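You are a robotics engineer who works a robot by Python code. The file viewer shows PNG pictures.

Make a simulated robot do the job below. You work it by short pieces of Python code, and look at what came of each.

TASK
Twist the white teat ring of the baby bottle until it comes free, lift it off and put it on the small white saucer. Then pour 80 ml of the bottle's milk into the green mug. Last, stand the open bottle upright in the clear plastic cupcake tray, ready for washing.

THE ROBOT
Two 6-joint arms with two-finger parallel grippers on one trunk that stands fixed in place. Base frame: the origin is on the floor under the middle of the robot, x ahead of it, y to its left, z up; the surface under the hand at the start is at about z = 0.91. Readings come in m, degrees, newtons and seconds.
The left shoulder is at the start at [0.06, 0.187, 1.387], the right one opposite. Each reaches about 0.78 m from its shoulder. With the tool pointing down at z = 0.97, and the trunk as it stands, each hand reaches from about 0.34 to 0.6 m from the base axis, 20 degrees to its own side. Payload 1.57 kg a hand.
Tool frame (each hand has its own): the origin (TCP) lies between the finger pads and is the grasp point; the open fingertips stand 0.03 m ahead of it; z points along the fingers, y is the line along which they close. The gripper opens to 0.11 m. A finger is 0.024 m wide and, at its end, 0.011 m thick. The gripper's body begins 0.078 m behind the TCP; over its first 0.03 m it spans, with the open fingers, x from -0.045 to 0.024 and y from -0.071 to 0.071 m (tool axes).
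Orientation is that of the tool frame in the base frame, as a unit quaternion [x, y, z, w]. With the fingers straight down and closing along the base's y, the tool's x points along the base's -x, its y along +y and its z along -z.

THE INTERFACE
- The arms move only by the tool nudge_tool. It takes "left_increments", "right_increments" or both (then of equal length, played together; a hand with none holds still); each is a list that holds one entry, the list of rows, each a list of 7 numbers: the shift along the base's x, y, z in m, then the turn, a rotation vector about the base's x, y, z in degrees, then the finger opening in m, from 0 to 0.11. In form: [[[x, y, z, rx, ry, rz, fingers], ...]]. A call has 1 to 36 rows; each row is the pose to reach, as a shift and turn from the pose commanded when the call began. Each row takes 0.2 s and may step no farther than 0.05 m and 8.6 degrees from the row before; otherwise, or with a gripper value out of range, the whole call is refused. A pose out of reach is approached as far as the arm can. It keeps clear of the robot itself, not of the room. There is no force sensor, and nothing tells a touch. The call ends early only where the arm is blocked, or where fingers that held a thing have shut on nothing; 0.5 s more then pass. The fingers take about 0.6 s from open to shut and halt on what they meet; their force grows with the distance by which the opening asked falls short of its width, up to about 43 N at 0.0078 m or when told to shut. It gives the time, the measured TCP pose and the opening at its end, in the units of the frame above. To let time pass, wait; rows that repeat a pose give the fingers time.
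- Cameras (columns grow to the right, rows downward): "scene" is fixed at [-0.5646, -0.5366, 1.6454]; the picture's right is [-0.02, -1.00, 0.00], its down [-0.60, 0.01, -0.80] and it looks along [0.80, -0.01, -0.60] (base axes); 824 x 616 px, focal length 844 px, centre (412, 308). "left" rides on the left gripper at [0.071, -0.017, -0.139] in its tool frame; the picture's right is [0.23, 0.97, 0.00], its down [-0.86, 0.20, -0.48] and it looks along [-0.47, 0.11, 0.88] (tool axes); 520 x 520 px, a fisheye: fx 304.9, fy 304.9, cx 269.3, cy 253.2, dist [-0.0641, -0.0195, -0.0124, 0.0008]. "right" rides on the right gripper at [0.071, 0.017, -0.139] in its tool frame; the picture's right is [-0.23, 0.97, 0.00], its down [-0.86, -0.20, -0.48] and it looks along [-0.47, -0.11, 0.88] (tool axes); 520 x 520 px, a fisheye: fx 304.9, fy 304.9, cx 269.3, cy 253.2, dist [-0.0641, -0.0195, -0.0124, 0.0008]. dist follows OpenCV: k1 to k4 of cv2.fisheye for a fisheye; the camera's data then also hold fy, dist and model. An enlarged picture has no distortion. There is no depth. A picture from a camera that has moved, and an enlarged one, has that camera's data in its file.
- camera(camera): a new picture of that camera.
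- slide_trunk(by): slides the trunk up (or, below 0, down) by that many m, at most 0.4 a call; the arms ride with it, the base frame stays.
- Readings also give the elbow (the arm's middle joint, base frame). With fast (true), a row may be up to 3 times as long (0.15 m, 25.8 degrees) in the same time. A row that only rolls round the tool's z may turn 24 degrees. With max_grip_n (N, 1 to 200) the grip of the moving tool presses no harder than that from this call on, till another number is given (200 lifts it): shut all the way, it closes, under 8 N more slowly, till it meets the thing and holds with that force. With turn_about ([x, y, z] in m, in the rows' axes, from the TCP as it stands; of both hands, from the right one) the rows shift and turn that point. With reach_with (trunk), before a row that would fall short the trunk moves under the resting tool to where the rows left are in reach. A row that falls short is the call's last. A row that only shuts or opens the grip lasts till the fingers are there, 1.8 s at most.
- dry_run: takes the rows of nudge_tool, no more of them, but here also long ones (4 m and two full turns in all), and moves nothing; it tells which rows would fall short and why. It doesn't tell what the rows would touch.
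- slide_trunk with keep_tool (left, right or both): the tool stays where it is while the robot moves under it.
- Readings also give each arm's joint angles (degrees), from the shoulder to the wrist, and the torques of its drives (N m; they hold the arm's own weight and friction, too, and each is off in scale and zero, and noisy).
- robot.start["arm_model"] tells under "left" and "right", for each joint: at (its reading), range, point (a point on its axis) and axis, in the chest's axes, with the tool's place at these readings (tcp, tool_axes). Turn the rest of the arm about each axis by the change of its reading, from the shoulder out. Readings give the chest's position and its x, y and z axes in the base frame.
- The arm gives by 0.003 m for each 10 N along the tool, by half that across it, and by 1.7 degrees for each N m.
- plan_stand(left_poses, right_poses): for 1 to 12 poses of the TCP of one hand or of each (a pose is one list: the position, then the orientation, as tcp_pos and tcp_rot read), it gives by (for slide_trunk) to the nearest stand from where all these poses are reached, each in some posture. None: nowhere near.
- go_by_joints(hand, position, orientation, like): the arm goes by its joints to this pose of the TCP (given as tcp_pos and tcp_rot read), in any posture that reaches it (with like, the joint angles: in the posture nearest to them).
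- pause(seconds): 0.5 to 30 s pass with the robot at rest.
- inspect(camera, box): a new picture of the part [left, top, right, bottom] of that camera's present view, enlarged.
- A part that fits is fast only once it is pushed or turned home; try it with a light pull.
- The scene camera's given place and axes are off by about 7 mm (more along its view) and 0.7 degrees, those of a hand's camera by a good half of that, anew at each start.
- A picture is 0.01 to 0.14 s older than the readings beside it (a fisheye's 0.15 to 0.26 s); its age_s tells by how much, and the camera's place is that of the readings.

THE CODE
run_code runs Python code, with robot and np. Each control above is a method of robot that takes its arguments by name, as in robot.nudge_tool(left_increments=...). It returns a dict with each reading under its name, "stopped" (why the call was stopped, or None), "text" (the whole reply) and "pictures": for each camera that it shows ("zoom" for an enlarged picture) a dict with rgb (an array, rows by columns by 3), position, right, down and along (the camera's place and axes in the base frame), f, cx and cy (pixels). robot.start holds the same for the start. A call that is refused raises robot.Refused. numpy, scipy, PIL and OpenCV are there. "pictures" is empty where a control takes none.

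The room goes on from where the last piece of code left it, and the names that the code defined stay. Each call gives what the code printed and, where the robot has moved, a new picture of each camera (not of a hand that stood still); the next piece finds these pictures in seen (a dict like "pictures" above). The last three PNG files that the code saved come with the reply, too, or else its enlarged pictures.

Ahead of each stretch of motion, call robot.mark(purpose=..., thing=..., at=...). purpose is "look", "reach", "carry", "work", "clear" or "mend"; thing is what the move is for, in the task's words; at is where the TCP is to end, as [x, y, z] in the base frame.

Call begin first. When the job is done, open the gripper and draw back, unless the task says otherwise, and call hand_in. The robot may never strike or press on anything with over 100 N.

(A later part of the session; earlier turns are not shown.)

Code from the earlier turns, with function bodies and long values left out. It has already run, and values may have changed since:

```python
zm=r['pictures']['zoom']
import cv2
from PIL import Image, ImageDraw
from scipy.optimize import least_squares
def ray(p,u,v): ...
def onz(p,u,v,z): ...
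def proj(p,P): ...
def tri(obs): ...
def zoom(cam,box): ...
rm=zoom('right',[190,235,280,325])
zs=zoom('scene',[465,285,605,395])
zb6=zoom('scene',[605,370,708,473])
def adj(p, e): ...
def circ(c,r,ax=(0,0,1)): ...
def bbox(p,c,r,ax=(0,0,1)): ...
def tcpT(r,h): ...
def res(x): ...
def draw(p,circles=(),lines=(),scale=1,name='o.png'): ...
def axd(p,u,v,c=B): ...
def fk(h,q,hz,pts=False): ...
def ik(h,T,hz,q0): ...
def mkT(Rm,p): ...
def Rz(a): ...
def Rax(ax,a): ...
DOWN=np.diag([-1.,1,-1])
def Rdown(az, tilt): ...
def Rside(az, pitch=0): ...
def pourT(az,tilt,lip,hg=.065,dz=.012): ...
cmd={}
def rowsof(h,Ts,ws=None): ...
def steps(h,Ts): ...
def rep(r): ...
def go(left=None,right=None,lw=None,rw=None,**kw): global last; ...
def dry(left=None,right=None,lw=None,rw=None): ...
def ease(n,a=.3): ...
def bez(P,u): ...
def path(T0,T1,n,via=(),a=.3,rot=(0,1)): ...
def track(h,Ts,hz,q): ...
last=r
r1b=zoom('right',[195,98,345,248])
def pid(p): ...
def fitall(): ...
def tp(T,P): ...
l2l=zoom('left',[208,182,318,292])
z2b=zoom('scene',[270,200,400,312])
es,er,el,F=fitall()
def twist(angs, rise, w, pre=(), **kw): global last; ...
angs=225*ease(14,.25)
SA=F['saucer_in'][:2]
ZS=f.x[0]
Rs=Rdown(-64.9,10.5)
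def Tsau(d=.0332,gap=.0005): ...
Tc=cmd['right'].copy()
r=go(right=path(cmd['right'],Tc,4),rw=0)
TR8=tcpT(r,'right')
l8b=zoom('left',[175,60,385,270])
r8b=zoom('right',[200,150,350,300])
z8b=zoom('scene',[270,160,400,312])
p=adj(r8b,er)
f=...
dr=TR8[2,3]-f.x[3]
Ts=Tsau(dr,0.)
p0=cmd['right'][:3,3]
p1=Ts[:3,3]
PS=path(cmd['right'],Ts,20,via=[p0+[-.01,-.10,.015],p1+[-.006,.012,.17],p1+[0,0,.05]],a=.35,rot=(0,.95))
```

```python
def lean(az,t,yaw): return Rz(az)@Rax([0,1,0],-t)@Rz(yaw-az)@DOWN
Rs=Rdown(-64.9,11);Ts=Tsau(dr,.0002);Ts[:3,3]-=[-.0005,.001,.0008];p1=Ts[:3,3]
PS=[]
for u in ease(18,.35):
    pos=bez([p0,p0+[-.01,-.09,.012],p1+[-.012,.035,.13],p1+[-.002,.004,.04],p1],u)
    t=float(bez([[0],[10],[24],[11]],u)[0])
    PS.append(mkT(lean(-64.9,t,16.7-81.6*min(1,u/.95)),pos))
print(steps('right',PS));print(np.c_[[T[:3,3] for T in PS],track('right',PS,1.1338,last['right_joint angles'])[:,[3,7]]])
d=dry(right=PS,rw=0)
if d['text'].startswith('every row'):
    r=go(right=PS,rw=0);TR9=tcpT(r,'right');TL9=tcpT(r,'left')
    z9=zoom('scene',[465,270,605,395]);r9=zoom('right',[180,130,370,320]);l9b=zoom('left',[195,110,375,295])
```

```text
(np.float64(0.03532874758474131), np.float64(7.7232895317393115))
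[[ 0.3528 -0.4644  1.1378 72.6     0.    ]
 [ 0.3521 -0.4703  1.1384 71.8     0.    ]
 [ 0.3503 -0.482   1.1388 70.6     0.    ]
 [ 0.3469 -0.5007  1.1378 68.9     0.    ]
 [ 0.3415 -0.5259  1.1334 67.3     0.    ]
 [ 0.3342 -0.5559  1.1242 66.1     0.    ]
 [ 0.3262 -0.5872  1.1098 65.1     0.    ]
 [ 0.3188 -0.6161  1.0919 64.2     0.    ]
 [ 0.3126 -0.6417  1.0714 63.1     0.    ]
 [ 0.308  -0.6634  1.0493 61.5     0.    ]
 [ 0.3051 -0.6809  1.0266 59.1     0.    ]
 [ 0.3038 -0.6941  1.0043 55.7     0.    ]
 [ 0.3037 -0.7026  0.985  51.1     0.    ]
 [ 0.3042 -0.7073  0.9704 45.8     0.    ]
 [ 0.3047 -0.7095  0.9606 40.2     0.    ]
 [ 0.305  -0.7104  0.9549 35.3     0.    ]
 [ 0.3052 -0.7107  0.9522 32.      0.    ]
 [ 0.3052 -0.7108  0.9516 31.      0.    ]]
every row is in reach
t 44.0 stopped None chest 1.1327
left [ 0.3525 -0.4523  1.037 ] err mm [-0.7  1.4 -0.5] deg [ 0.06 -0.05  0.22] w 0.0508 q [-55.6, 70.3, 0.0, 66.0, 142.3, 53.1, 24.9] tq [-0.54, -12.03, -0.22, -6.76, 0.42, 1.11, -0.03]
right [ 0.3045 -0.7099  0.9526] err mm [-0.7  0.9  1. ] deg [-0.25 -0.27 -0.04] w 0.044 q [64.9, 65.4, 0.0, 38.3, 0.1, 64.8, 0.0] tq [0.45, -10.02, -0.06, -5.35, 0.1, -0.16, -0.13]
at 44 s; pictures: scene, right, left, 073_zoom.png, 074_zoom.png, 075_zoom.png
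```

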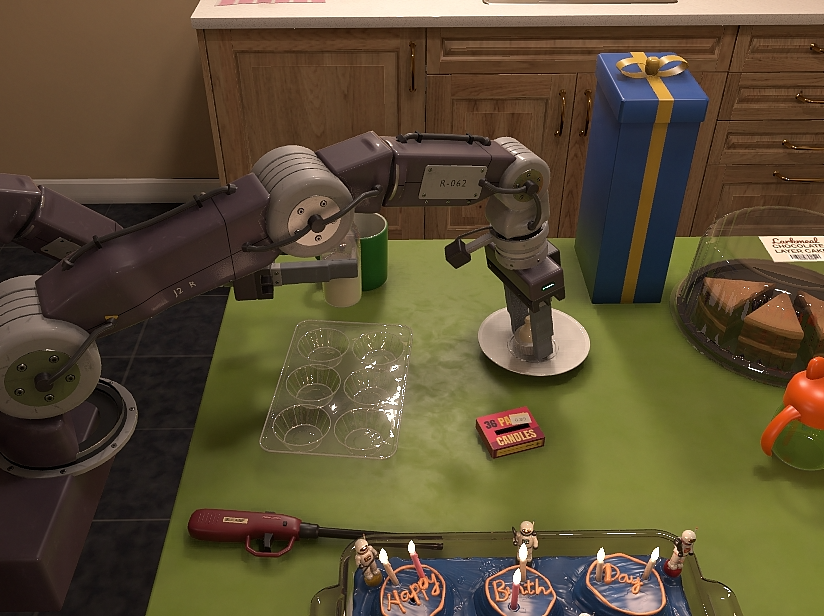

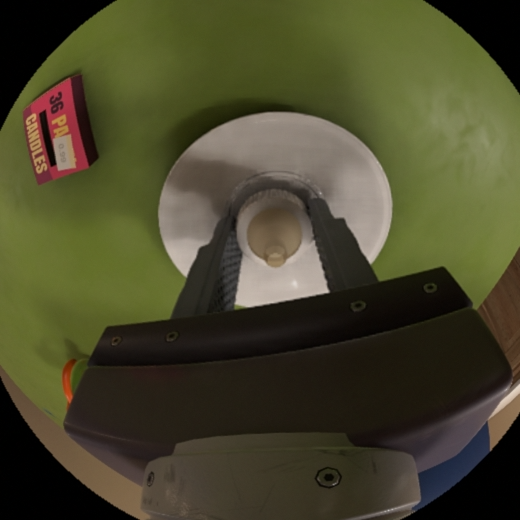

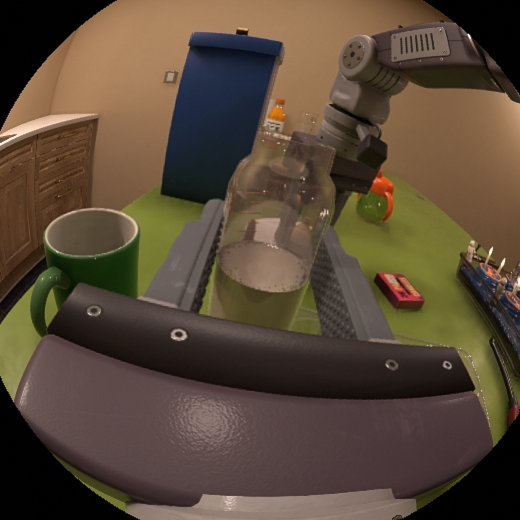

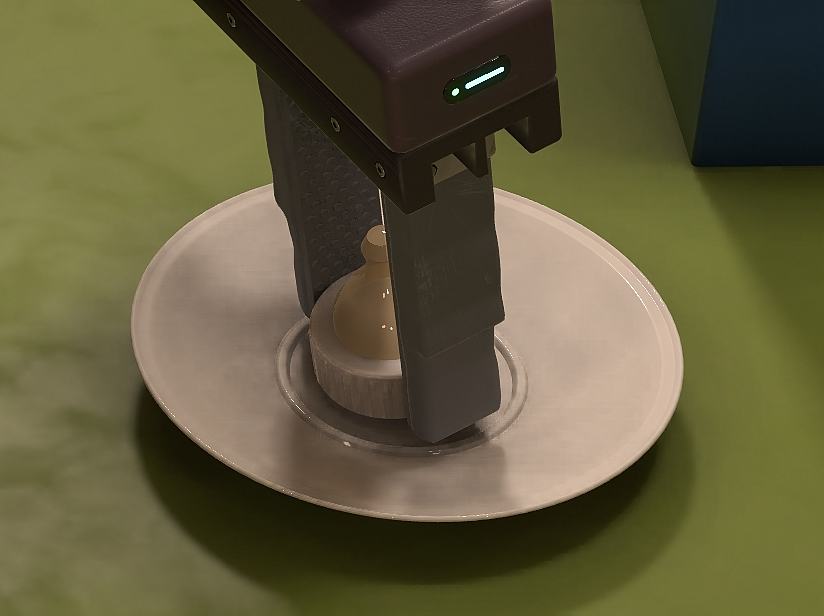

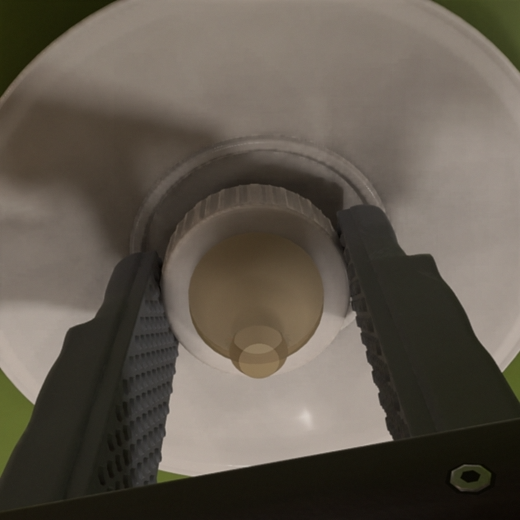

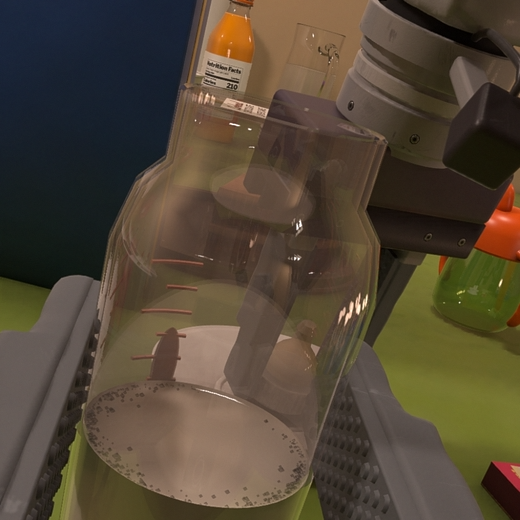

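```python
Tc=cmd['right'].copy();Tc[:3,3]+=[0,0,-.0015]
p0=Tc[:3,3];p1=np.array([.305,-.47,1.21])
PB=[]
for u in ease(17,.35):
    pos=bez([p0,p0+[-.003,.007,.09],[.28,-.62,1.20],p1],u)
    t=float(bez([[11],[28],[14],[0]],u)[0])
    PB.append(mkT(lean(-64.9,t,-64.9+45*u**1.5),pos))
print(steps('right',PB));print(np.c_[[T[:3,3] for T in PB],track('right',PB,1.1338,last['right_joint angles'])[:,[3,5,7]]])
d=dry(right=[Tc]+PB,rw=.06)
if d['text'].startswith('every row'):
    r=go(right=[Tc,Tc],rw=[0,.056])
    robot.mark(purpose='clear',thing='white teat ring',at=p1.tolist())
    r=go(right=PB,rw=np.r_[.056,.056,.056,np.linspace(.06,.10,14)]);TR10=tcpT(r,'right');TL10=tcpT(r,'left')
    z10s=zoom('scene',[465,270,605,395]);z10b=zoom('scene',[280,195,400,312]);l10b=zoom('left',[195,110,375,295])
```

```text
(np.float64(0.03671898428330374), np.float64(6.015115430053146))
[[ 0.3052 -0.7107  0.9514 32.7    67.3     0.    ]
 [ 0.305  -0.7102  0.9564 37.1    64.6     0.    ]
 [ 0.3045 -0.7087  0.9667 43.6    60.7     0.    ]
 [ 0.3035 -0.7054  0.9834 50.5    56.7     0.    ]
 [ 0.3019 -0.6988  1.0066 56.8    54.2     0.    ]
 [ 0.2998 -0.688   1.0352 61.5    53.9     0.    ]
 [ 0.2975 -0.6731  1.0656 64.2    56.3     0.    ]
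 [ 0.2954 -0.6546  1.0956 65.1    60.6     0.    ]
 [ 0.2939 -0.6326  1.124  64.6    66.5     0.    ]
 [ 0.2933 -0.607   1.15   63.3    73.2     0.    ]
 [ 0.2937 -0.5781  1.1726 61.8    80.3     0.    ]
 [ 0.2955 -0.5474  1.19   60.9    86.6     0.    ]
 [ 0.2982 -0.5189  1.201  61.     91.3     0.    ]
 [ 0.301  -0.496   1.2067 61.8    94.2     0.    ]
 [ 0.3033 -0.4803  1.2091 62.7    95.7     0.    ]
 [ 0.3046 -0.4722  1.2098 63.3    96.4     0.    ]
 [ 0.305  -0.47    1.21   63.5    96.5     0.    ]]
every row is in reach
t 45.0 stopped None chest 1.1327
left [ 0.3524 -0.4522  1.0369] err mm [-0.8  1.5 -0.6] deg [ 0.17 -0.05  0.1 ] w 0.0508 q [-55.6, 70.4, 0.0, 66.0, 142.3, 53.1, 24.9] tq [-0.67, -12.08, -0.27, -6.96, 0.41, 1.07, 0.0]
right [ 0.3043 -0.7101  0.9503] err mm [-0.9  0.7  0.2] deg [ 0.03 -0.04  0.02] w 0.056 q [64.8, 66.2, 0.0, 37.1, -0.2, 65.5, 0.2] tq [-0.03, -10.02, -0.06, -5.64, 0.0, -0.15, -0.08]
t 48.8 stopped None chest 1.1324
left [ 0.3523 -0.4521  1.037 ] err mm [-0.9  1.6 -0.5] deg [ 0.06 -0.05  0.22] w 0.0508 q [-55.7, 70.5, 0.0, 65.7, 142.3, 52.9, 25.0] tq [-0.58, -12.35, -0.15, -6.6, 0.43, 1.1, -0.05]
right [ 0.3045 -0.469   1.2103] err mm [-0.5  1.   0.3] deg [-0.04 -0.23 -0.14] w 0.0999 q [48.9, 18.5, 0.0, 64.8, 0.1, 96.4, -28.8] tq [0.12, -5.48, -0.1, -5.16, 0.09, 0.23, -0.09]
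at 49 s; pictures: scene, right, left, 080_zoom.png, 081_zoom.png, 082_zoom.png
```

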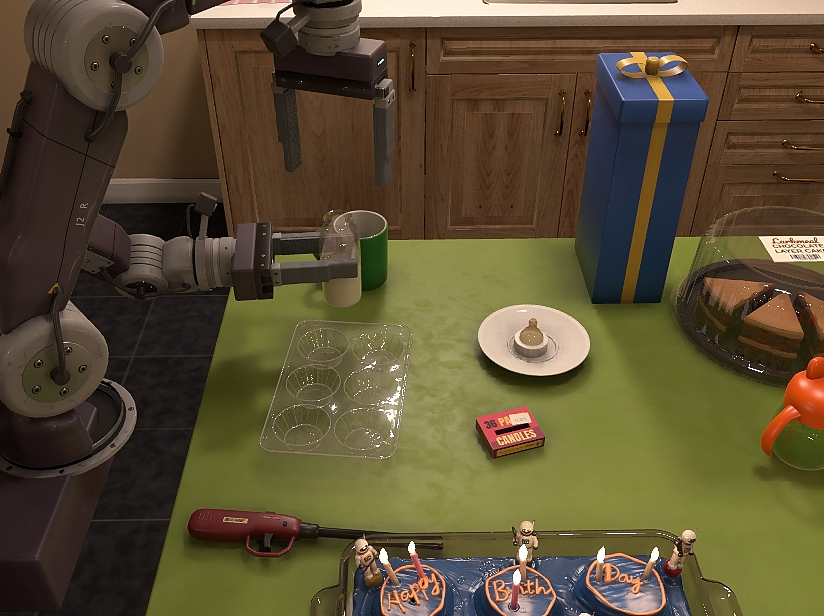

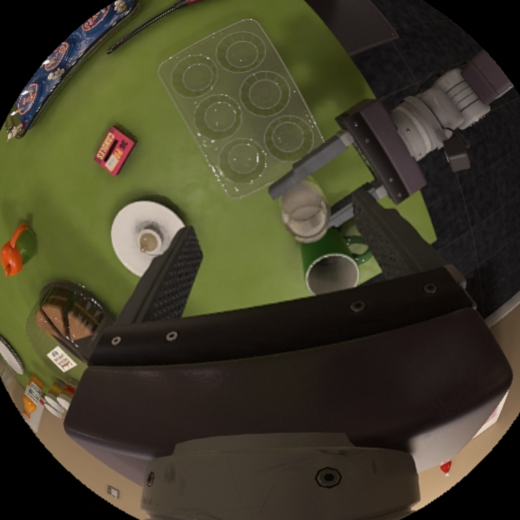

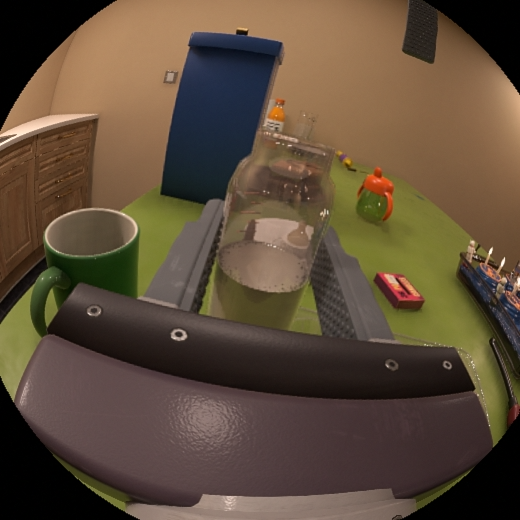

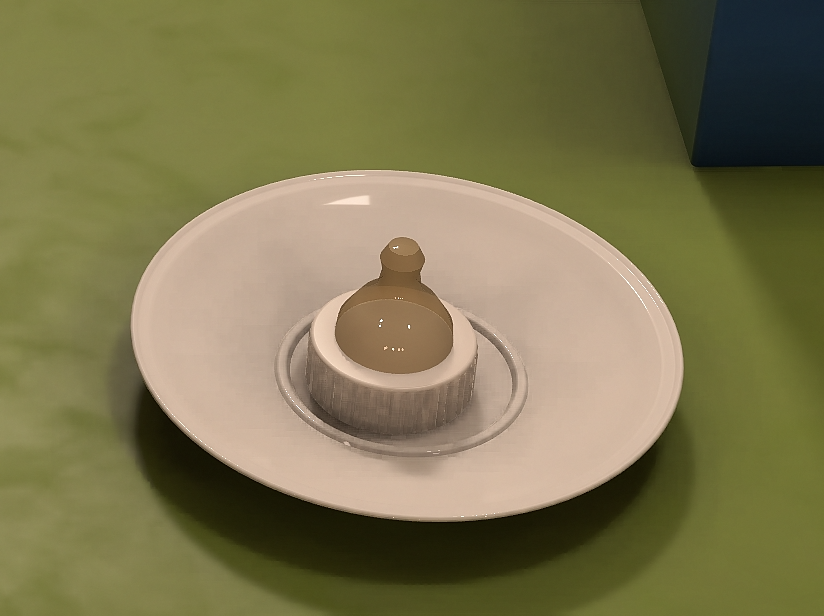

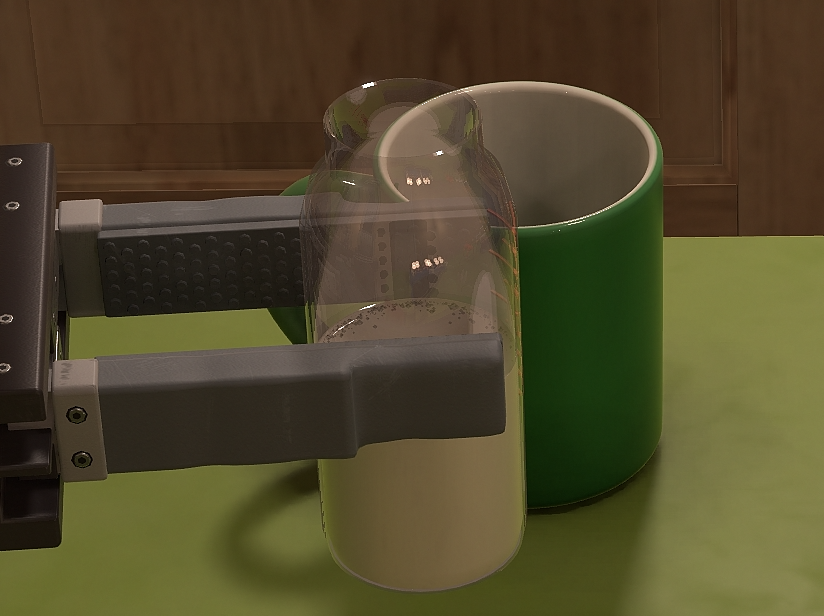

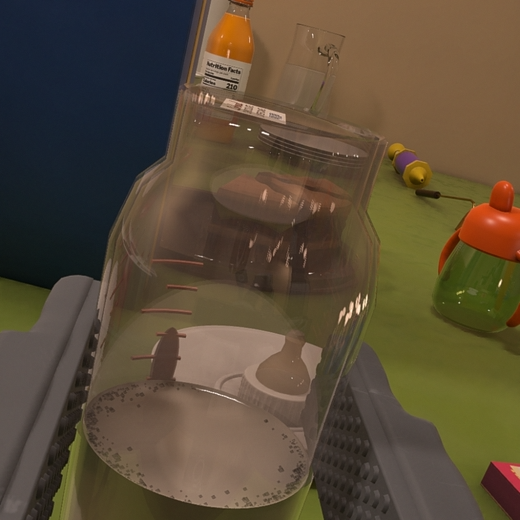

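```python
def rect(p,c,z0,z1,res=.0001,rmax=.032,ax=(0,0,1),grid=True,gain=1.6):
    # silhouette-rectified view: column = signed tangent radius, row = height along axis
    ax=np.array(ax,float);c=np.array(c,float)
    o=np.array(p['position']);v=c-o;v=v-ax*(v@ax);D=np.linalg.norm(v);v/=D;w=np.cross(v,ax)
    rr=np.arange(-rmax,rmax,res);zz=np.arange(z1,z0,-res)
    Rr,Zz=np.meshgrid(rr,zz);sn=Rr/D;cs=np.sqrt(1-sn**2)
    P=c+(Rr*cs)[...,None]*w-(Rr*sn)[...,None]*v+Zz[...,None]*ax
    uv=proj(p,P.reshape(-1,3)).reshape(*Rr.shape,2).astype(np.float32)
    im=cv2.remap(p['rgb'],uv[...,0]-.5,uv[...,1]-.5,cv2.INTER_CUBIC)
    im=Image.fromarray(np.clip(im*gain,0,255).astype(np.uint8));d=ImageDraw.Draw(im)
    if grid:
        for z in np.arange(np.ceil(z0*200)/200,z1,.005):
            y=(z1-z)/res;d.line([(0,y),(12,y)],fill=(0,255,255));d.text((14,y-5),'%d'%round(z*1000),fill=(0,255,255))
            for r_ in (-.025,-.02,.02,.025):
                x=(r_+rmax)/res;d.line([(x-2,y),(x+2,y)],fill=(0,255,255));d.line([(x,y-2),(x,y+2)],fill=(0,255,255))
    return im
Lb=adj(l10b,el)
f=least_squares(lambda x:np.r_[bbox(Lb,x[:3],x[3])-[85,309,381,507],(bbox(adj(z10b,es),x[:3],x[3])[[2]]-298)*.3,(x[3]-.025)/.0001],[.353,-.463,1.025,.025]);print(f.x,f.fun)
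milk10=f.x.copy()
print(np.linalg.inv(TL10)@np.r_[f.x[:3],1])
c=[f.x[0],f.x[1],f.x[2]-.0587]
a=rect(Lb,c,.04,.135);b=rect(adj(l2l,el),[*F['milk2'][:2],F['milk2'][2]-.0587],-.02,.075)
im=Image.new('RGB',(a.width*2,a.height));im.paste(a,(0,0));im.paste(b,(a.width,0));im.save('o.png')
r10b=zoom('right',[265,170,355,260]);Image.fromarray(r10b['rgb']).resize((1040,1040),Image.LANCZOS).save('a.png')
```

```text
[ 0.3526 -0.4604  1.025   0.025 ] [-0.2124  0.1755 -0.0439 -0.064   0.507  -0.133 ]
[-0.012   0.0005  0.0083  1.    ]
at 49 s; pictures: o.png, a.png
```

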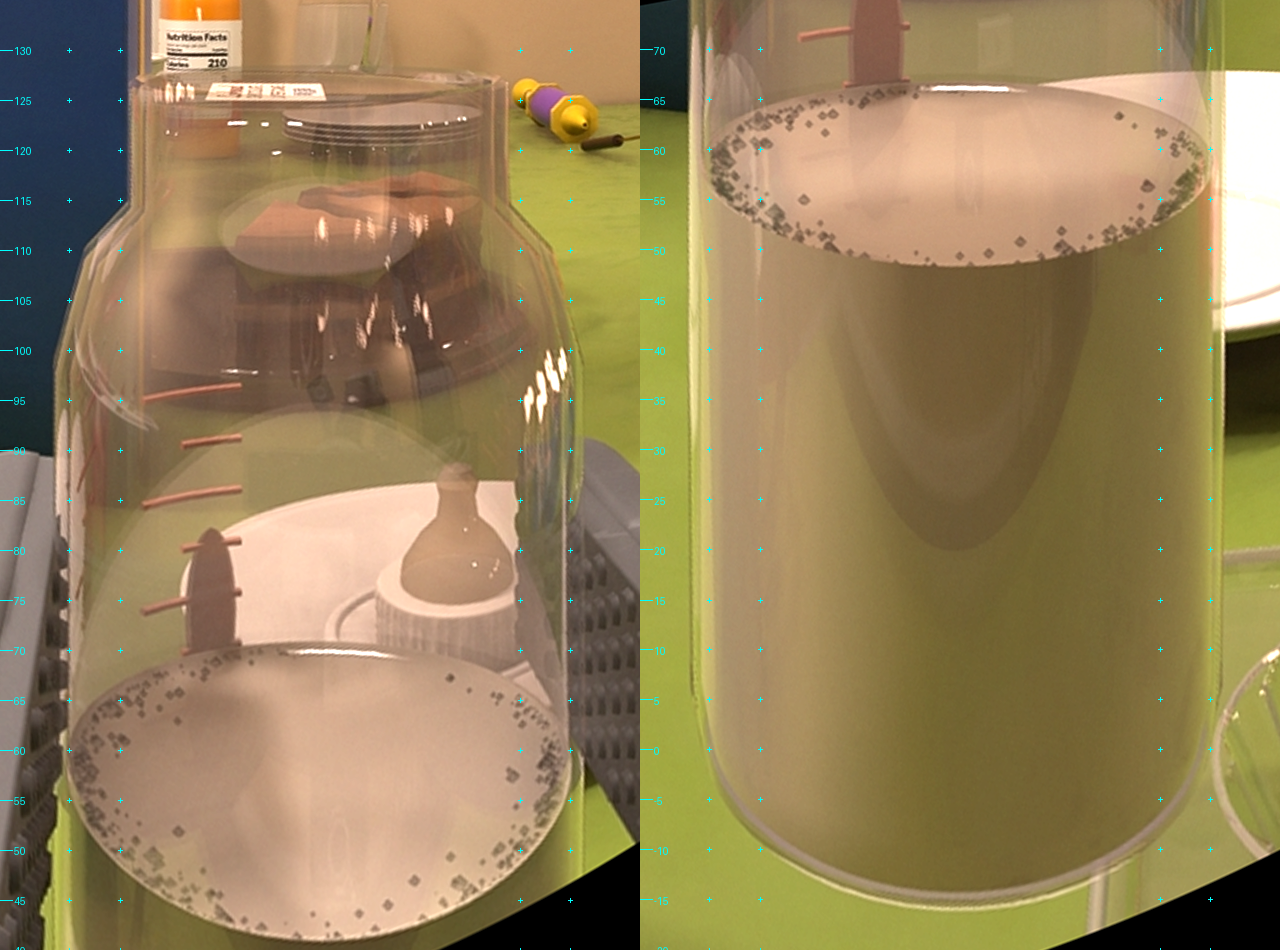

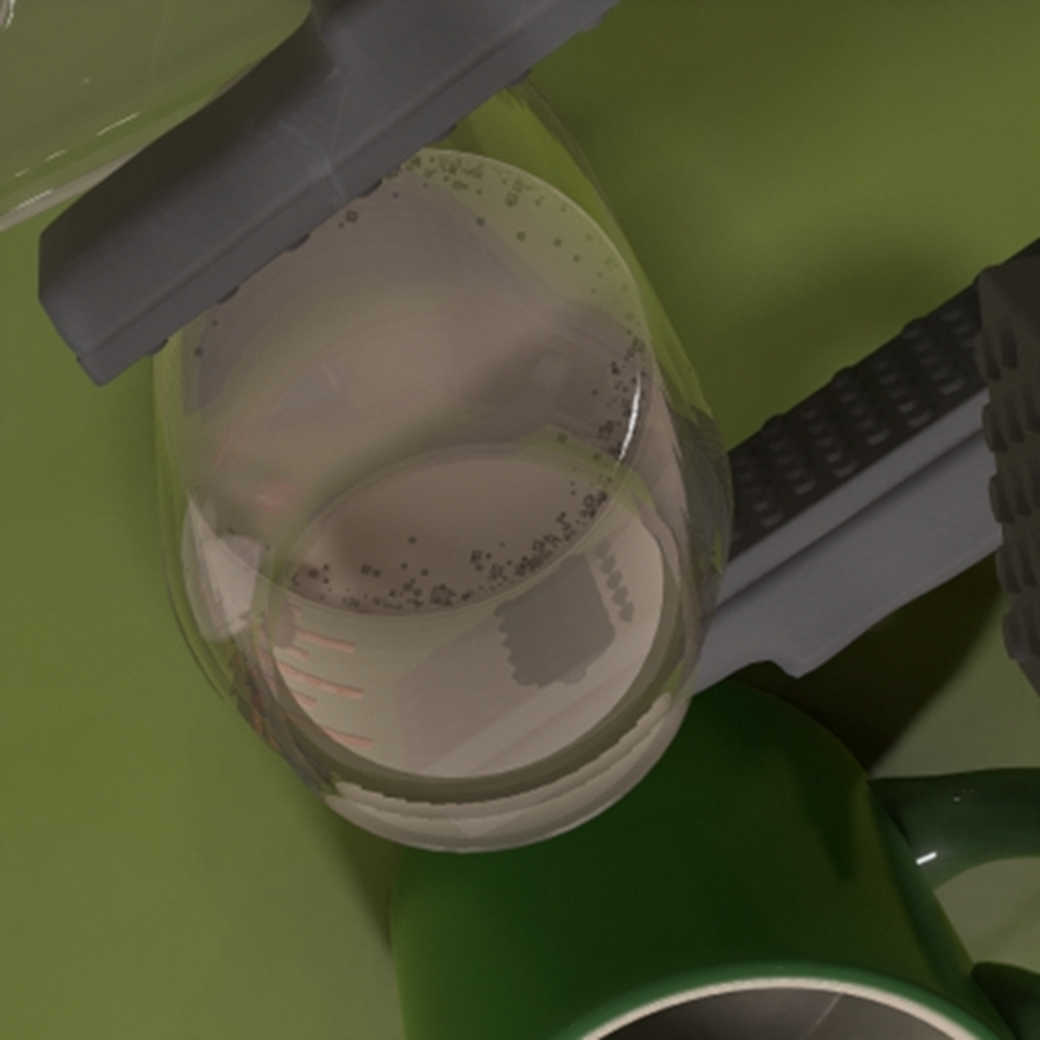

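```python
PZ=np.array([2,6,99,109.5,114,127.]);PRr=np.array([23.3,25,25,22,17.4,17.4])
zz=np.arange(2.05,127,.1);rr_=np.interp(zz,PZ,PRr)
def vol(tilt,lev):
    # lev: height of the surface above the bottle's outer bottom centre, mm
    t=np.radians(tilt)
    if abs(tilt)<1e-3:return (np.pi*rr_**2*(zz<lev)).sum()*.1/1000
    s_=np.clip((lev-zz*np.cos(t))/np.sin(t)/rr_,-1,1)
    return (rr_**2*(np.pi-np.arccos(s_)+s_*np.sqrt(1-s_**2))).sum()*.1/1000
def lipl(t):return 127*np.cos(np.radians(t))-17.4*np.sin(np.radians(t))
V0=vol(0,58.7);print(V0)
for t in (60,65,68,70,72,74,76,80,83,85,86,87,88,89,90):print(t,[round(vol(t,lipl(t)+h),1) for h in (0,1,2)])
Rb_=adj(r10b,er)
f=least_squares(lambda x:np.r_[(bbox(Rb_,x[:3],x[3])-np.array([252,0,443,853])/2)[[0,2,3]],(bbox(adj(z10b,es),x[:3],x[3])-[323,481,78,0])[:3]],[.353,-.463,1.093,.019]);print('mouth',f.x,f.fun)
print('scene sides',[np.round(axd(adj(z10b,es),*a,c=f.x[:2]),4) for a in [(300,225),(518,225),(321,515),(527,515)]])
mouth=f.x[:3]
GL=np.linalg.inv(TL10)@mkT(np.eye(3),[.3530,-.4630,.9663]);print(GL)
```

```text
110.8082226226693
60 [np.float64(178.9), np.float64(182.0), np.float64(185.0)]
65 [np.float64(164.9), np.float64(168.7), np.float64(172.3)]
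68 [np.float64(153.6), np.float64(157.9), np.float64(162.1)]
70 [np.float64(144.3), np.float64(149.0), np.float64(153.7)]
72 [np.float64(133.1), np.float64(138.3), np.float64(143.4)]
74 [np.float64(120.4), np.float64(125.8), np.float64(131.3)]
76 [np.float64(107.1), np.float64(112.6), np.float64(118.2)]
80 [np.float64(79.9), np.float64(85.4), np.float64(91.0)]
83 [np.float64(60.0), np.float64(65.3), np.float64(70.7)]
85 [np.float64(47.4), np.float64(52.5), np.float64(57.7)]
86 [np.float64(41.4), np.float64(46.3), np.float64(51.4)]
87 [np.float64(35.5), np.float64(40.3), np.float64(45.2)]
88 [np.float64(30.0), np.float64(34.5), np.float64(39.3)]
89 [np.float64(24.7), np.float64(29.0), np.float64(33.6)]
90 [np.float64(19.7), np.float64(23.8), np.float64(28.2)]
mouth [ 0.3532 -0.4617  1.0926  0.0188] [-2.997   2.4857  0.5592 -2.6563 -3.1302  1.942 ]
scene sides [array([0.0255, 1.065 ]), array([0.0274, 1.0618]), array([0.0257, 0.9776]), array([0.0267, 0.9739])]
[[-0.001  -0.001   1.     -0.0707]
 [-0.9959 -0.0909 -0.001   0.0004]
 [ 0.0909 -0.9959 -0.001   0.011 ]
 [ 0.      0.      0.      1.    ]]
at 49 s; pictures: none, as the robot has not moved
```

```python
MUG=np.array([.4815,-.4831,1.005]);AZ=-79.
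LIP=np.array([.127-.0707,-.0184,.0105])
def pourT(t,az=AZ):
    R0_=Rside(az);z=R0_[:,2];d=Rz(az+90)@np.array([1.,0,0]);Rm=Rax(z,-t)@R0_
    back=np.interp(t,[60,70,76,88],[.024,.018,.015,.012]);up=np.interp(t,[60,70,76,88],[.031,.026,.023,.018])
    return mkT(Rm,MUG-back*d+[0,0,up]-Rm@LIP)
def boxpts(x,y,z,st=.005):
    return np.stack(np.meshgrid(*[np.linspace(a,b,int((b-a)/st)+2) for a,b in (x,y,z)]),-1).reshape(-1,3)
bot=np.concatenate([circ([h/1000-.0707,0,.011],np.interp(h,[0,5,99,110,114.5,127],[24.5,26.4,26.4,23.3,18.9,18.8])/1000,(1,0,0))[::10] for h in np.arange(0,128,3.)])
parts=dict(bot=bot,fing=np.r_[boxpts((-.012,.012),(-.041,-.026),(-.078,.03)),boxpts((-.012,.012),(.026,.041),(-.078,.03))],
 body=np.r_[boxpts((-.03,.026),(-.062,.062),(-.13,-.078)),boxpts((-.05,-.03),(-.03,.03),(-.13,-.085))],cam=boxpts((.055,.1),(-.04,.005),(-.17,-.125)))
def clear(T):
    o=[]
    for k,P in parts.items():
        W=tp(T,P);dr_=np.maximum(0,np.linalg.norm(W[:,:2]-MUG[:2],axis=1)-.0405);dz=np.maximum(0,W[:,2]-1.0055)
        dh=np.linalg.norm(np.maximum(0,np.maximum([.475,-.45,.9]-W,W-[.502,-.403,.999])),axis=1)
        o.append(min(np.hypot(dr_,dz).min(),dh.min()))
    return np.round(np.array(o)*1000)
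print('handle',tri([(adj(zm,es),207,277),(adj(rm,er),466,243)]))
PA=path(cmd['left'],pourT(70),18,a=.45)
PP=[pourT(t) for t in (73,76,80,84,88,90)]
print(steps('left',PA))
print(np.c_[[clear(T) for T in PA+PP],track('left',PA+PP,1.1324,last['left_joint angles'])])
dry(left=PA+PP,lw=0);
```

```text
handle (array([ 0.4917, -0.4081,  0.9644]), [np.float64(0.0008159232190385595), np.float64(0.0008159232190383734)])
(np.float64(0.006199420432620965), np.float64(7.091099251886664))
[[ 62.   49.   75.  152.  -55.7  71.7   0.   63.  141.5  51.7  26.5   0. ]
 [ 62.   48.   74.  151.  -55.7  71.9   0.   62.6 141.5  51.6  27.6   0. ]
 [ 61.   46.   74.  148.  -55.7  72.3   0.   61.9 141.5  51.4  29.6   0. ]
 [ 60.   44.   73.  143.  -55.7  72.8   0.   60.9 141.6  51.   32.7   0. ]
 [ 58.   41.   71.  136.  -55.7  73.6   0.   59.3 141.7  50.4  37.    0. ]
 [ 55.   38.   68.  128.  -55.7  74.6   0.   57.4 141.8  49.6  42.5   0. ]
 [ 51.   35.   63.  119.  -55.7  75.8   0.   55.  141.9  48.6  49.1   0. ]
 [ 46.   30.   57.  109.  -55.7  77.1   0.   52.2 141.8  47.2  56.5   0. ]
 [ 40.   24.   50.   99.  -55.7  78.6   0.   49.1 141.7  45.6  64.4   0. ]
 [ 33.   19.   44.   89.  -55.7  80.1   0.   45.7 141.3  43.8  72.5   0. ]
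 [ 27.   15.   41.   81.  -55.7  81.8   0.   42.1 140.7  41.9  80.6   0. ]
 [ 21.   13.   40.   74.  -55.7  83.4   0.   38.5 139.8  39.9  88.1   0. ]
 [ 17.   12.   40.   68.  -55.7  84.9   0.   35.  138.6  38.   95.    0. ]
 [ 13.   12.   40.   64.  -55.7  86.4   0.   31.6 137.2  36.3 100.8   0. ]
 [ 11.   12.   41.   61.  -55.7  87.7   0.   28.8 135.9  34.9 105.5   0. ]
 [  9.   11.   41.   59.  -55.7  88.7   0.   26.6 134.7  33.9 108.8   0. ]
 [  9.   11.   41.   59.  -55.7  89.2   0.   25.3 134.   33.3 110.6   0. ]
 [  8.   11.   41.   58.  -55.7  89.4   0.   24.9 133.8  33.2 111.2   0. ]
 [  8.   12.   43.   58.  -55.6  89.5   0.   24.3 133.   32.9 115.    0. ]
 [  8.   12.   44.   57.  -55.4  89.8   0.   23.4 132.   32.6 119.1   0. ]
 [  8.   13.   46.   56.  -55.3  89.6   0.   23.1 131.3  32.4 123.8   0. ]
 [  8.   14.   48.   56.  -55.1  89.7   0.   22.4 130.3  32.1 128.9   0. ]
 [  9.   15.   50.   56.  -54.9  90.    0.   21.1 128.9  31.7 134.5   0. ]
 [  9.   16.   52.   56.  -54.8  89.7   0.   21.4 128.8  31.7 136.7   0. ]]
every row is in reach
at 49 s; pictures: scene
```

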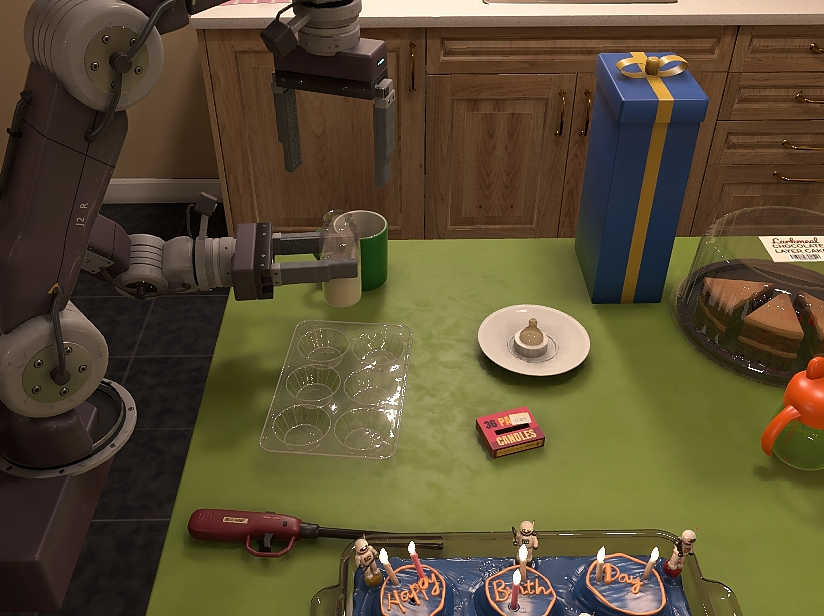

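```python
AZ=-77.;COR=np.zeros(3)
def pourT(t):
    az=AZ;R0_=Rside(az);z=R0_[:,2];d=Rz(az+90)@np.array([1.,0,0]);Rm=Rax(z,-t)@R0_
    back=np.interp(t,[60,70,76,88],[.024,.018,.015,.012]);up=np.interp(t,[60,70,76,88],[.031,.026,.023,.018])
    return mkT(Rm,MUG-back*d-.003*z+[0,0,up+.001]-Rm@LIP+COR)
PA=path(cmd['left'],pourT(70),20,a=.45)
print(np.c_[[clear(T) for T in PA],track('left',PA,1.1324,last['left_joint angles'])][[9,12,15,-1]])
robot.mark(purpose='work',thing="bottle's milk into the green mug",at=pourT(88)[:3,3].tolist())
r=go(left=PA,lw=0);TL11=tcpT(r,'left')
print('lip',tp(TL11,LIP)-MUG,'tilt',np.degrees(np.arccos((TL11@GL)[2,2])))
z11=zoom('scene',[290,180,420,300]);l11=zoom('left',[150,90,400,340]);r11=zoom('right',[235,165,375,305])
```

```text
[[ 40.   24.   52.  101.  -56.1  78.1   0.   50.4 144.2  45.9  62.3   0. ]
 [ 24.   13.   43.   79.  -56.4  81.7   0.   42.2 144.3  40.7  82.1   0. ]
 [ 13.   12.   44.   66.  -56.6  84.8   0.   35.  142.7  36.1  97.    0. ]
 [  9.   11.   45.   62.  -56.6  86.3   0.   31.4 141.4  34.  103.5   0. ]]
t 53.4 stopped None chest 1.1324
left [ 0.4023 -0.4857  1.0286] err mm [-0.9  1.6 -1.4] deg [0.39 0.11 0.19] w 0.0508 q [-56.7, 83.2, 0.0, 38.0, 144.6, 36.4, 99.7] tq [-0.75, -12.9, -0.22, -7.85, 0.38, 1.05, 0.0]
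right [ 0.3046 -0.4691  1.2102] err mm [-0.4  0.9  0.2] deg [ 0.07 -0.25 -0.14] w 0.0999 q [48.9, 18.6, 0.0, 64.7, 0.1, 96.5, -28.8] tq [-0.21, -5.85, -0.11, -4.85, -0.04, 0.12, -0.05]
lip [[-0.0192  0.0007  0.0255]] tilt 70.08269877186831
at 54 s; pictures: scene, left, 088_zoom.png, 089_zoom.png, 090_zoom.png
```

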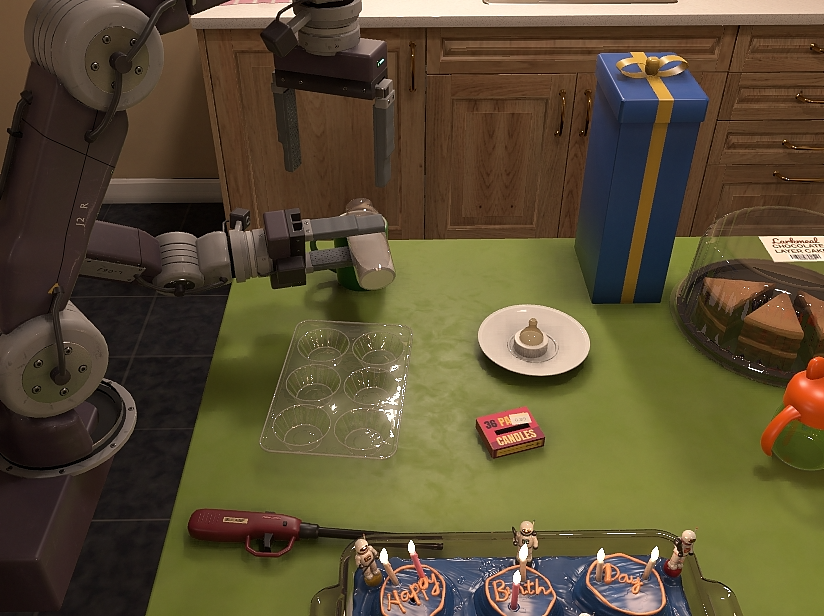

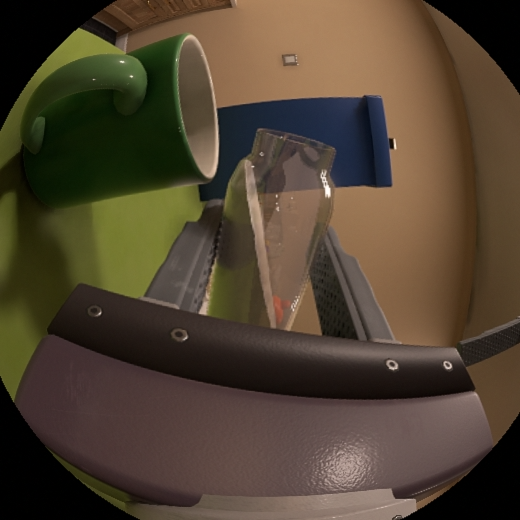

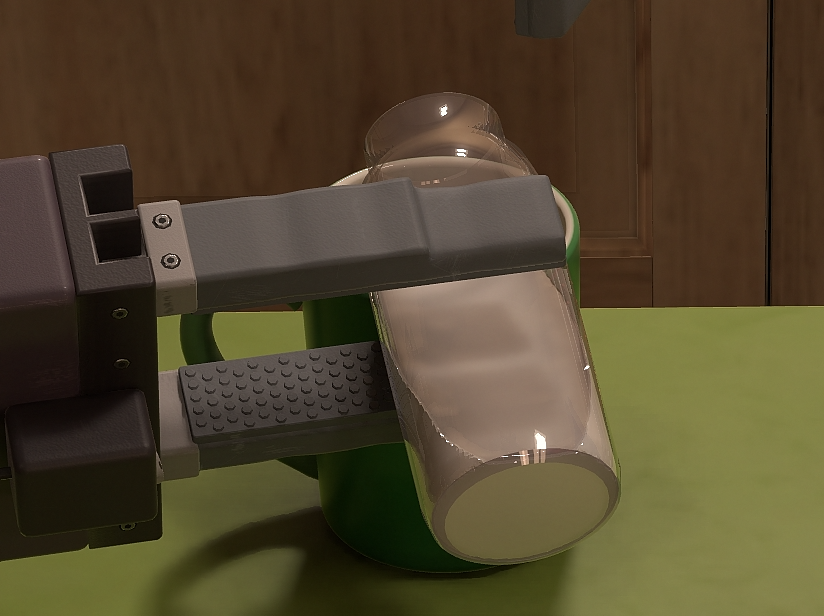

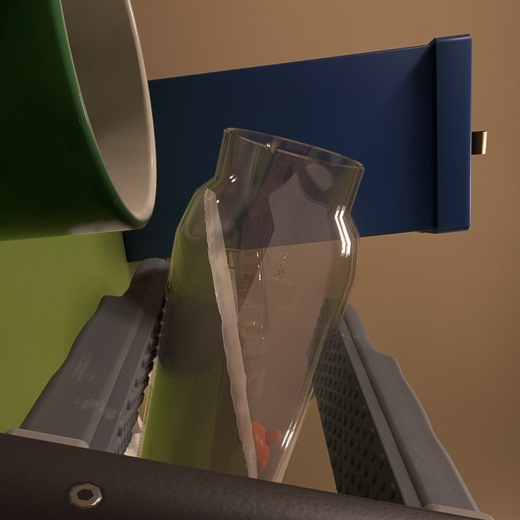

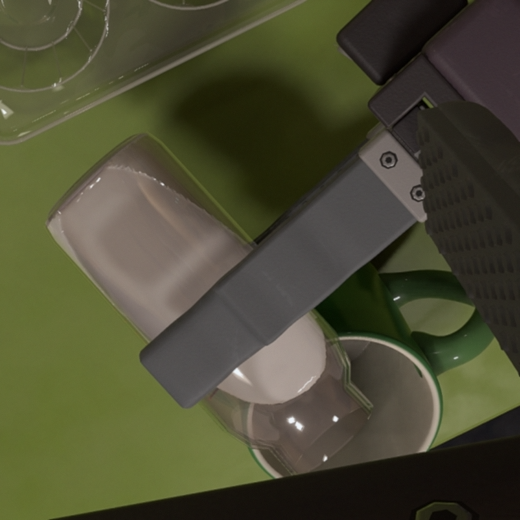

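```python
from scipy.optimize import brentq
def bframe(TL):
    Tb=TL@GL;a=Tb[:3,2];t=np.degrees(np.arccos(a[2]));up=np.array([0,0,1.])-a*a[2];up/=np.linalg.norm(up);return Tb[:3,3],a,up,np.cross(a,up),t
def surf(TL,V):
    o,a,up,sd,t=bframe(TL);lev=brentq(lambda l:vol(t,l)-V,-26,130);tr=np.radians(t)
    u=(lev-zz*np.cos(tr))/np.sin(tr);m=np.abs(u)<rr_;w=np.sqrt(rr_[m]**2-u[m]**2)
    P=o+(np.outer(zz[m],a)+np.outer(u[m],up))/1000
    return np.r_[P+np.outer(w,sd)/1000,(P-np.outer(w,sd)/1000)[::-1]],lev,t
def over(p,TL,Vs,name,scale=2):
    im=Image.fromarray(np.clip(p['rgb']*1.4,0,255).astype(np.uint8));im=im.resize((int(im.width*scale),int(im.height*scale)),Image.LANCZOS);d=ImageDraw.Draw(im)
    o,a,up,sd,t=bframe(TL)
    for V,col in zip(Vs,[(0,255,255),(255,0,0),(0,0,255)]):
        S,lev,t=surf(TL,V);S=np.r_[S[::25],np.linspace(S[-1],S[0],14)]
        for u,v in proj(p,S)*scale:d.ellipse([u-1,v-1,u+1,v+1],fill=col)
    for h,r_ in ((.127,.0188),(.0015,.022)):
        for u,v in proj(p,circ(o+h*a,r_,a))[::8]*scale:d.ellipse([u-.7,v-.7,u+.7,v+.7],fill=(255,255,0))
    im.save(name)
over(adj(l11,el),TL11,[V0],'a.png');over(adj(z11,es),TL11,[V0],'b.png',1.5);over(adj(r11,er),TL11,[V0],'c.png')
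```

```text
at 54 s; pictures: a.png, b.png, c.png
```

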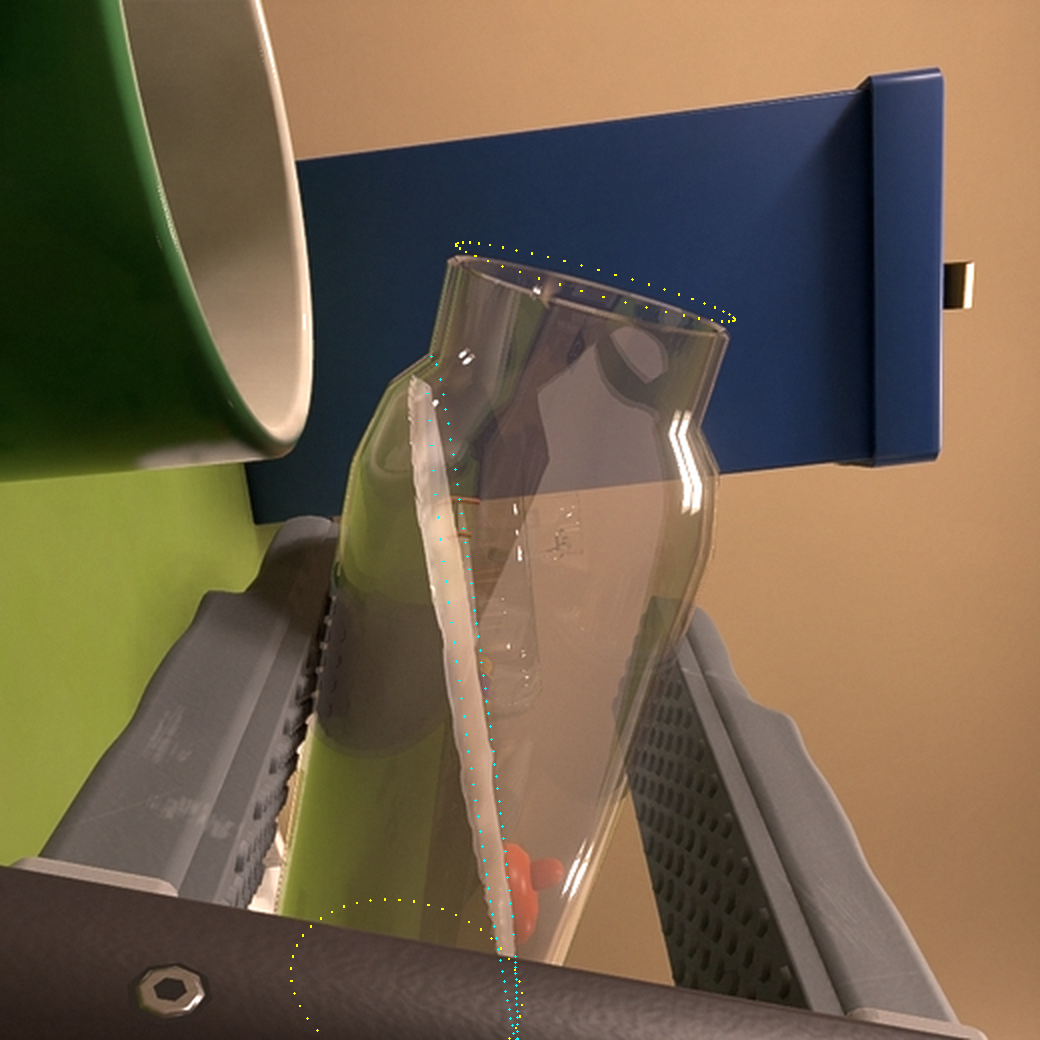

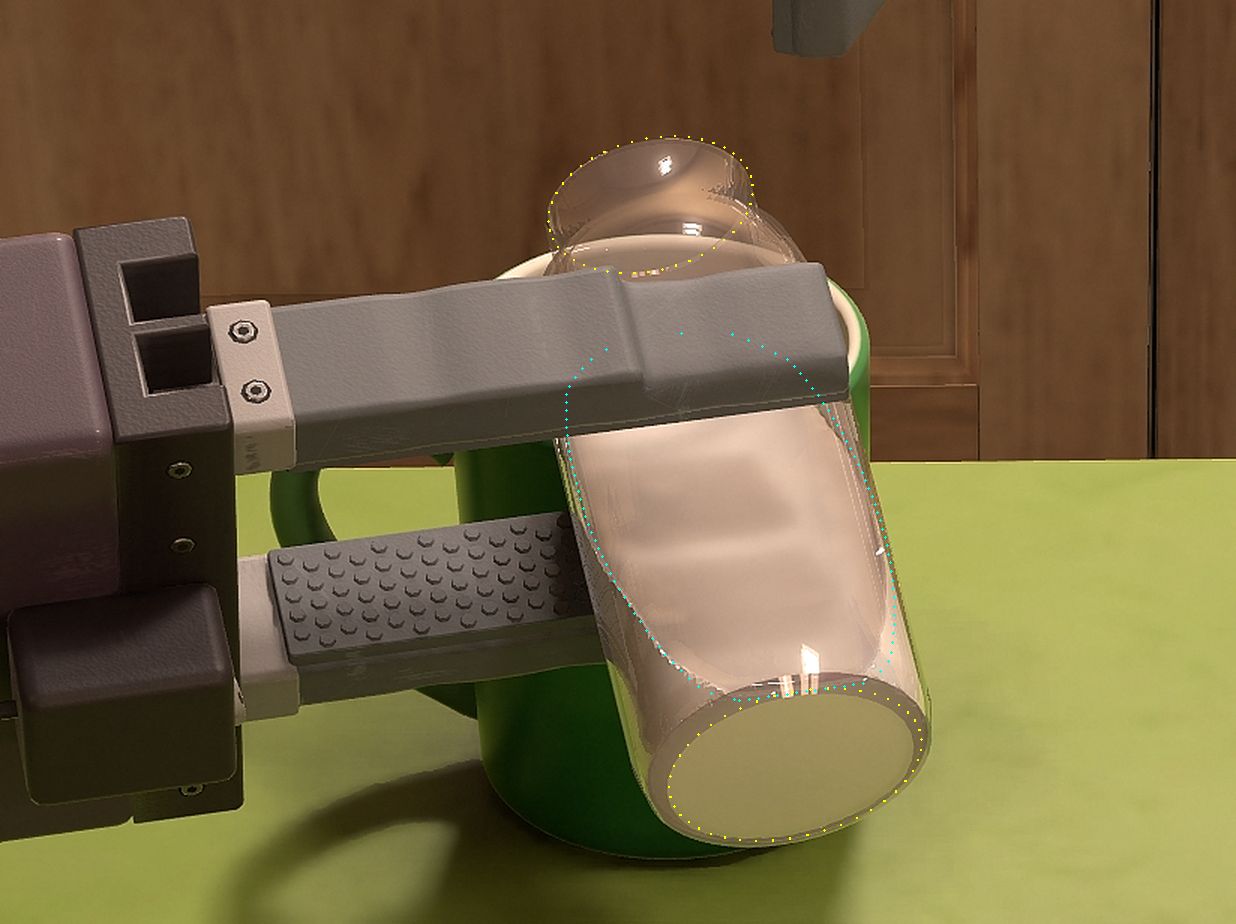

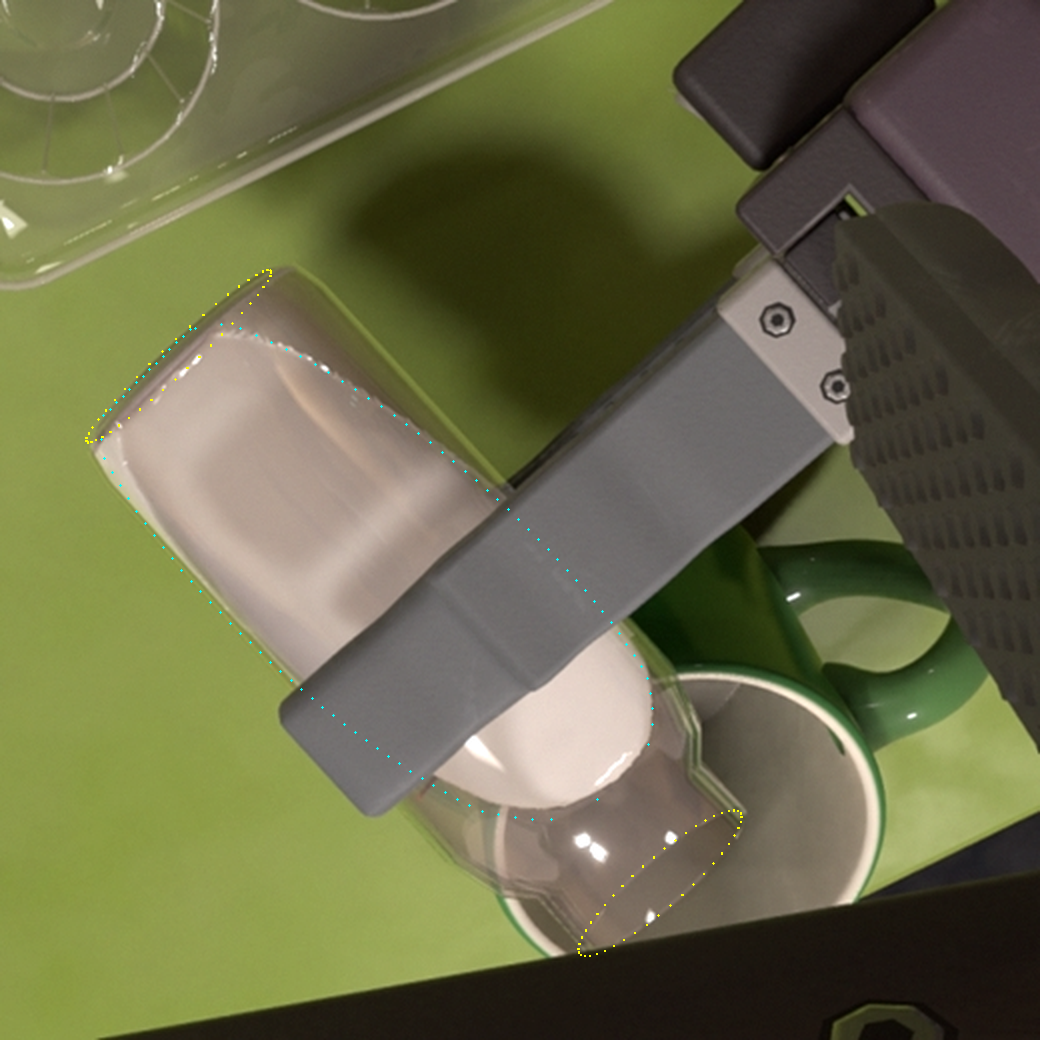

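```python
r11a=zoom('right',[242,192,302,252]);r11b=zoom('right',[283,240,343,300])
o,a,up,sd,t=bframe(TL11)
A=rect(adj(r11a,er),o,-.012,.045,ax=a,res=.00008,gain=1.5);Bm=rect(adj(r11b,er),o,.085,.142,ax=a,res=.00008,gain=1.5)
im=Image.new('RGB',(A.width*2,A.height));im.paste(A,(0,0));im.paste(Bm,(A.width,0));im.save('o.png')
v=adj(r11a,er)['position']-o;print('cam along axis',v@a,np.linalg.norm(v-a*(v@a)))
p=adj(z11,es)
f=least_squares(lambda x:bbox(p,o+x[0]*a+x[1]*sd,x[2],a)-[444,610,462,559],[0,0,.02]);print('disc',f.x,f.fun)
f=least_squares(lambda x:(bbox(p,o+x[0]*a+x[1]*sd,x[2],a)-[364,503,92,0])[:3],[0.127,0,.02]);print('mouth',f.x,f.fun)
for nm,p,c,i,val in (('z2b',adj(z2b,es),F['milk2'],3,586),('zb6',adj(zb6,es),F['milk'],3,606),('l2l',adj(l2l,el),F['milk2'],3,491),('r1b',adj(r1b,er),F['milk'],2,37)):
    bb={'z2b':[341,554,282,402],'zb6':[281,549,216,406],'l2l':[129,421,73,201],'r1b':[167,328,151,283]}[nm]
    c=least_squares(lambda x:bbox(p,x,.025)-bb,c[:3]).x
    print(nm,[(rb_,round(brentq(lambda d:bbox(p,c-[0,0,d],rb_)[i]-val,.03,.08)*1000,1)) for rb_ in (.021,.023,.024,.025)])
```

```text
cam along axis 0.04448478723446298 0.36945844672567535
disc [ 0.0014 -0.0009  0.0215] [ 0.7401 -0.7445 -1.2099  1.2461]
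mouth [ 0.1263 -0.0002  0.0192] [-0. -0. -0.]
z2b [(0.021, 56.4), (0.023, 54.9), (0.024, 54.2), (0.025, 53.4)]
zb6 [(0.021, 59.8), (0.023, 57.5), (0.024, 56.4), (0.025, 55.3)]
l2l [(0.021, 58.6), (0.023, 57.1), (0.024, 56.3), (0.025, 55.6)]
r1b [(0.021, 62.4), (0.023, 59.1), (0.024, 57.4), (0.025, 55.7)]
at 54 s; pictures: o.png
```

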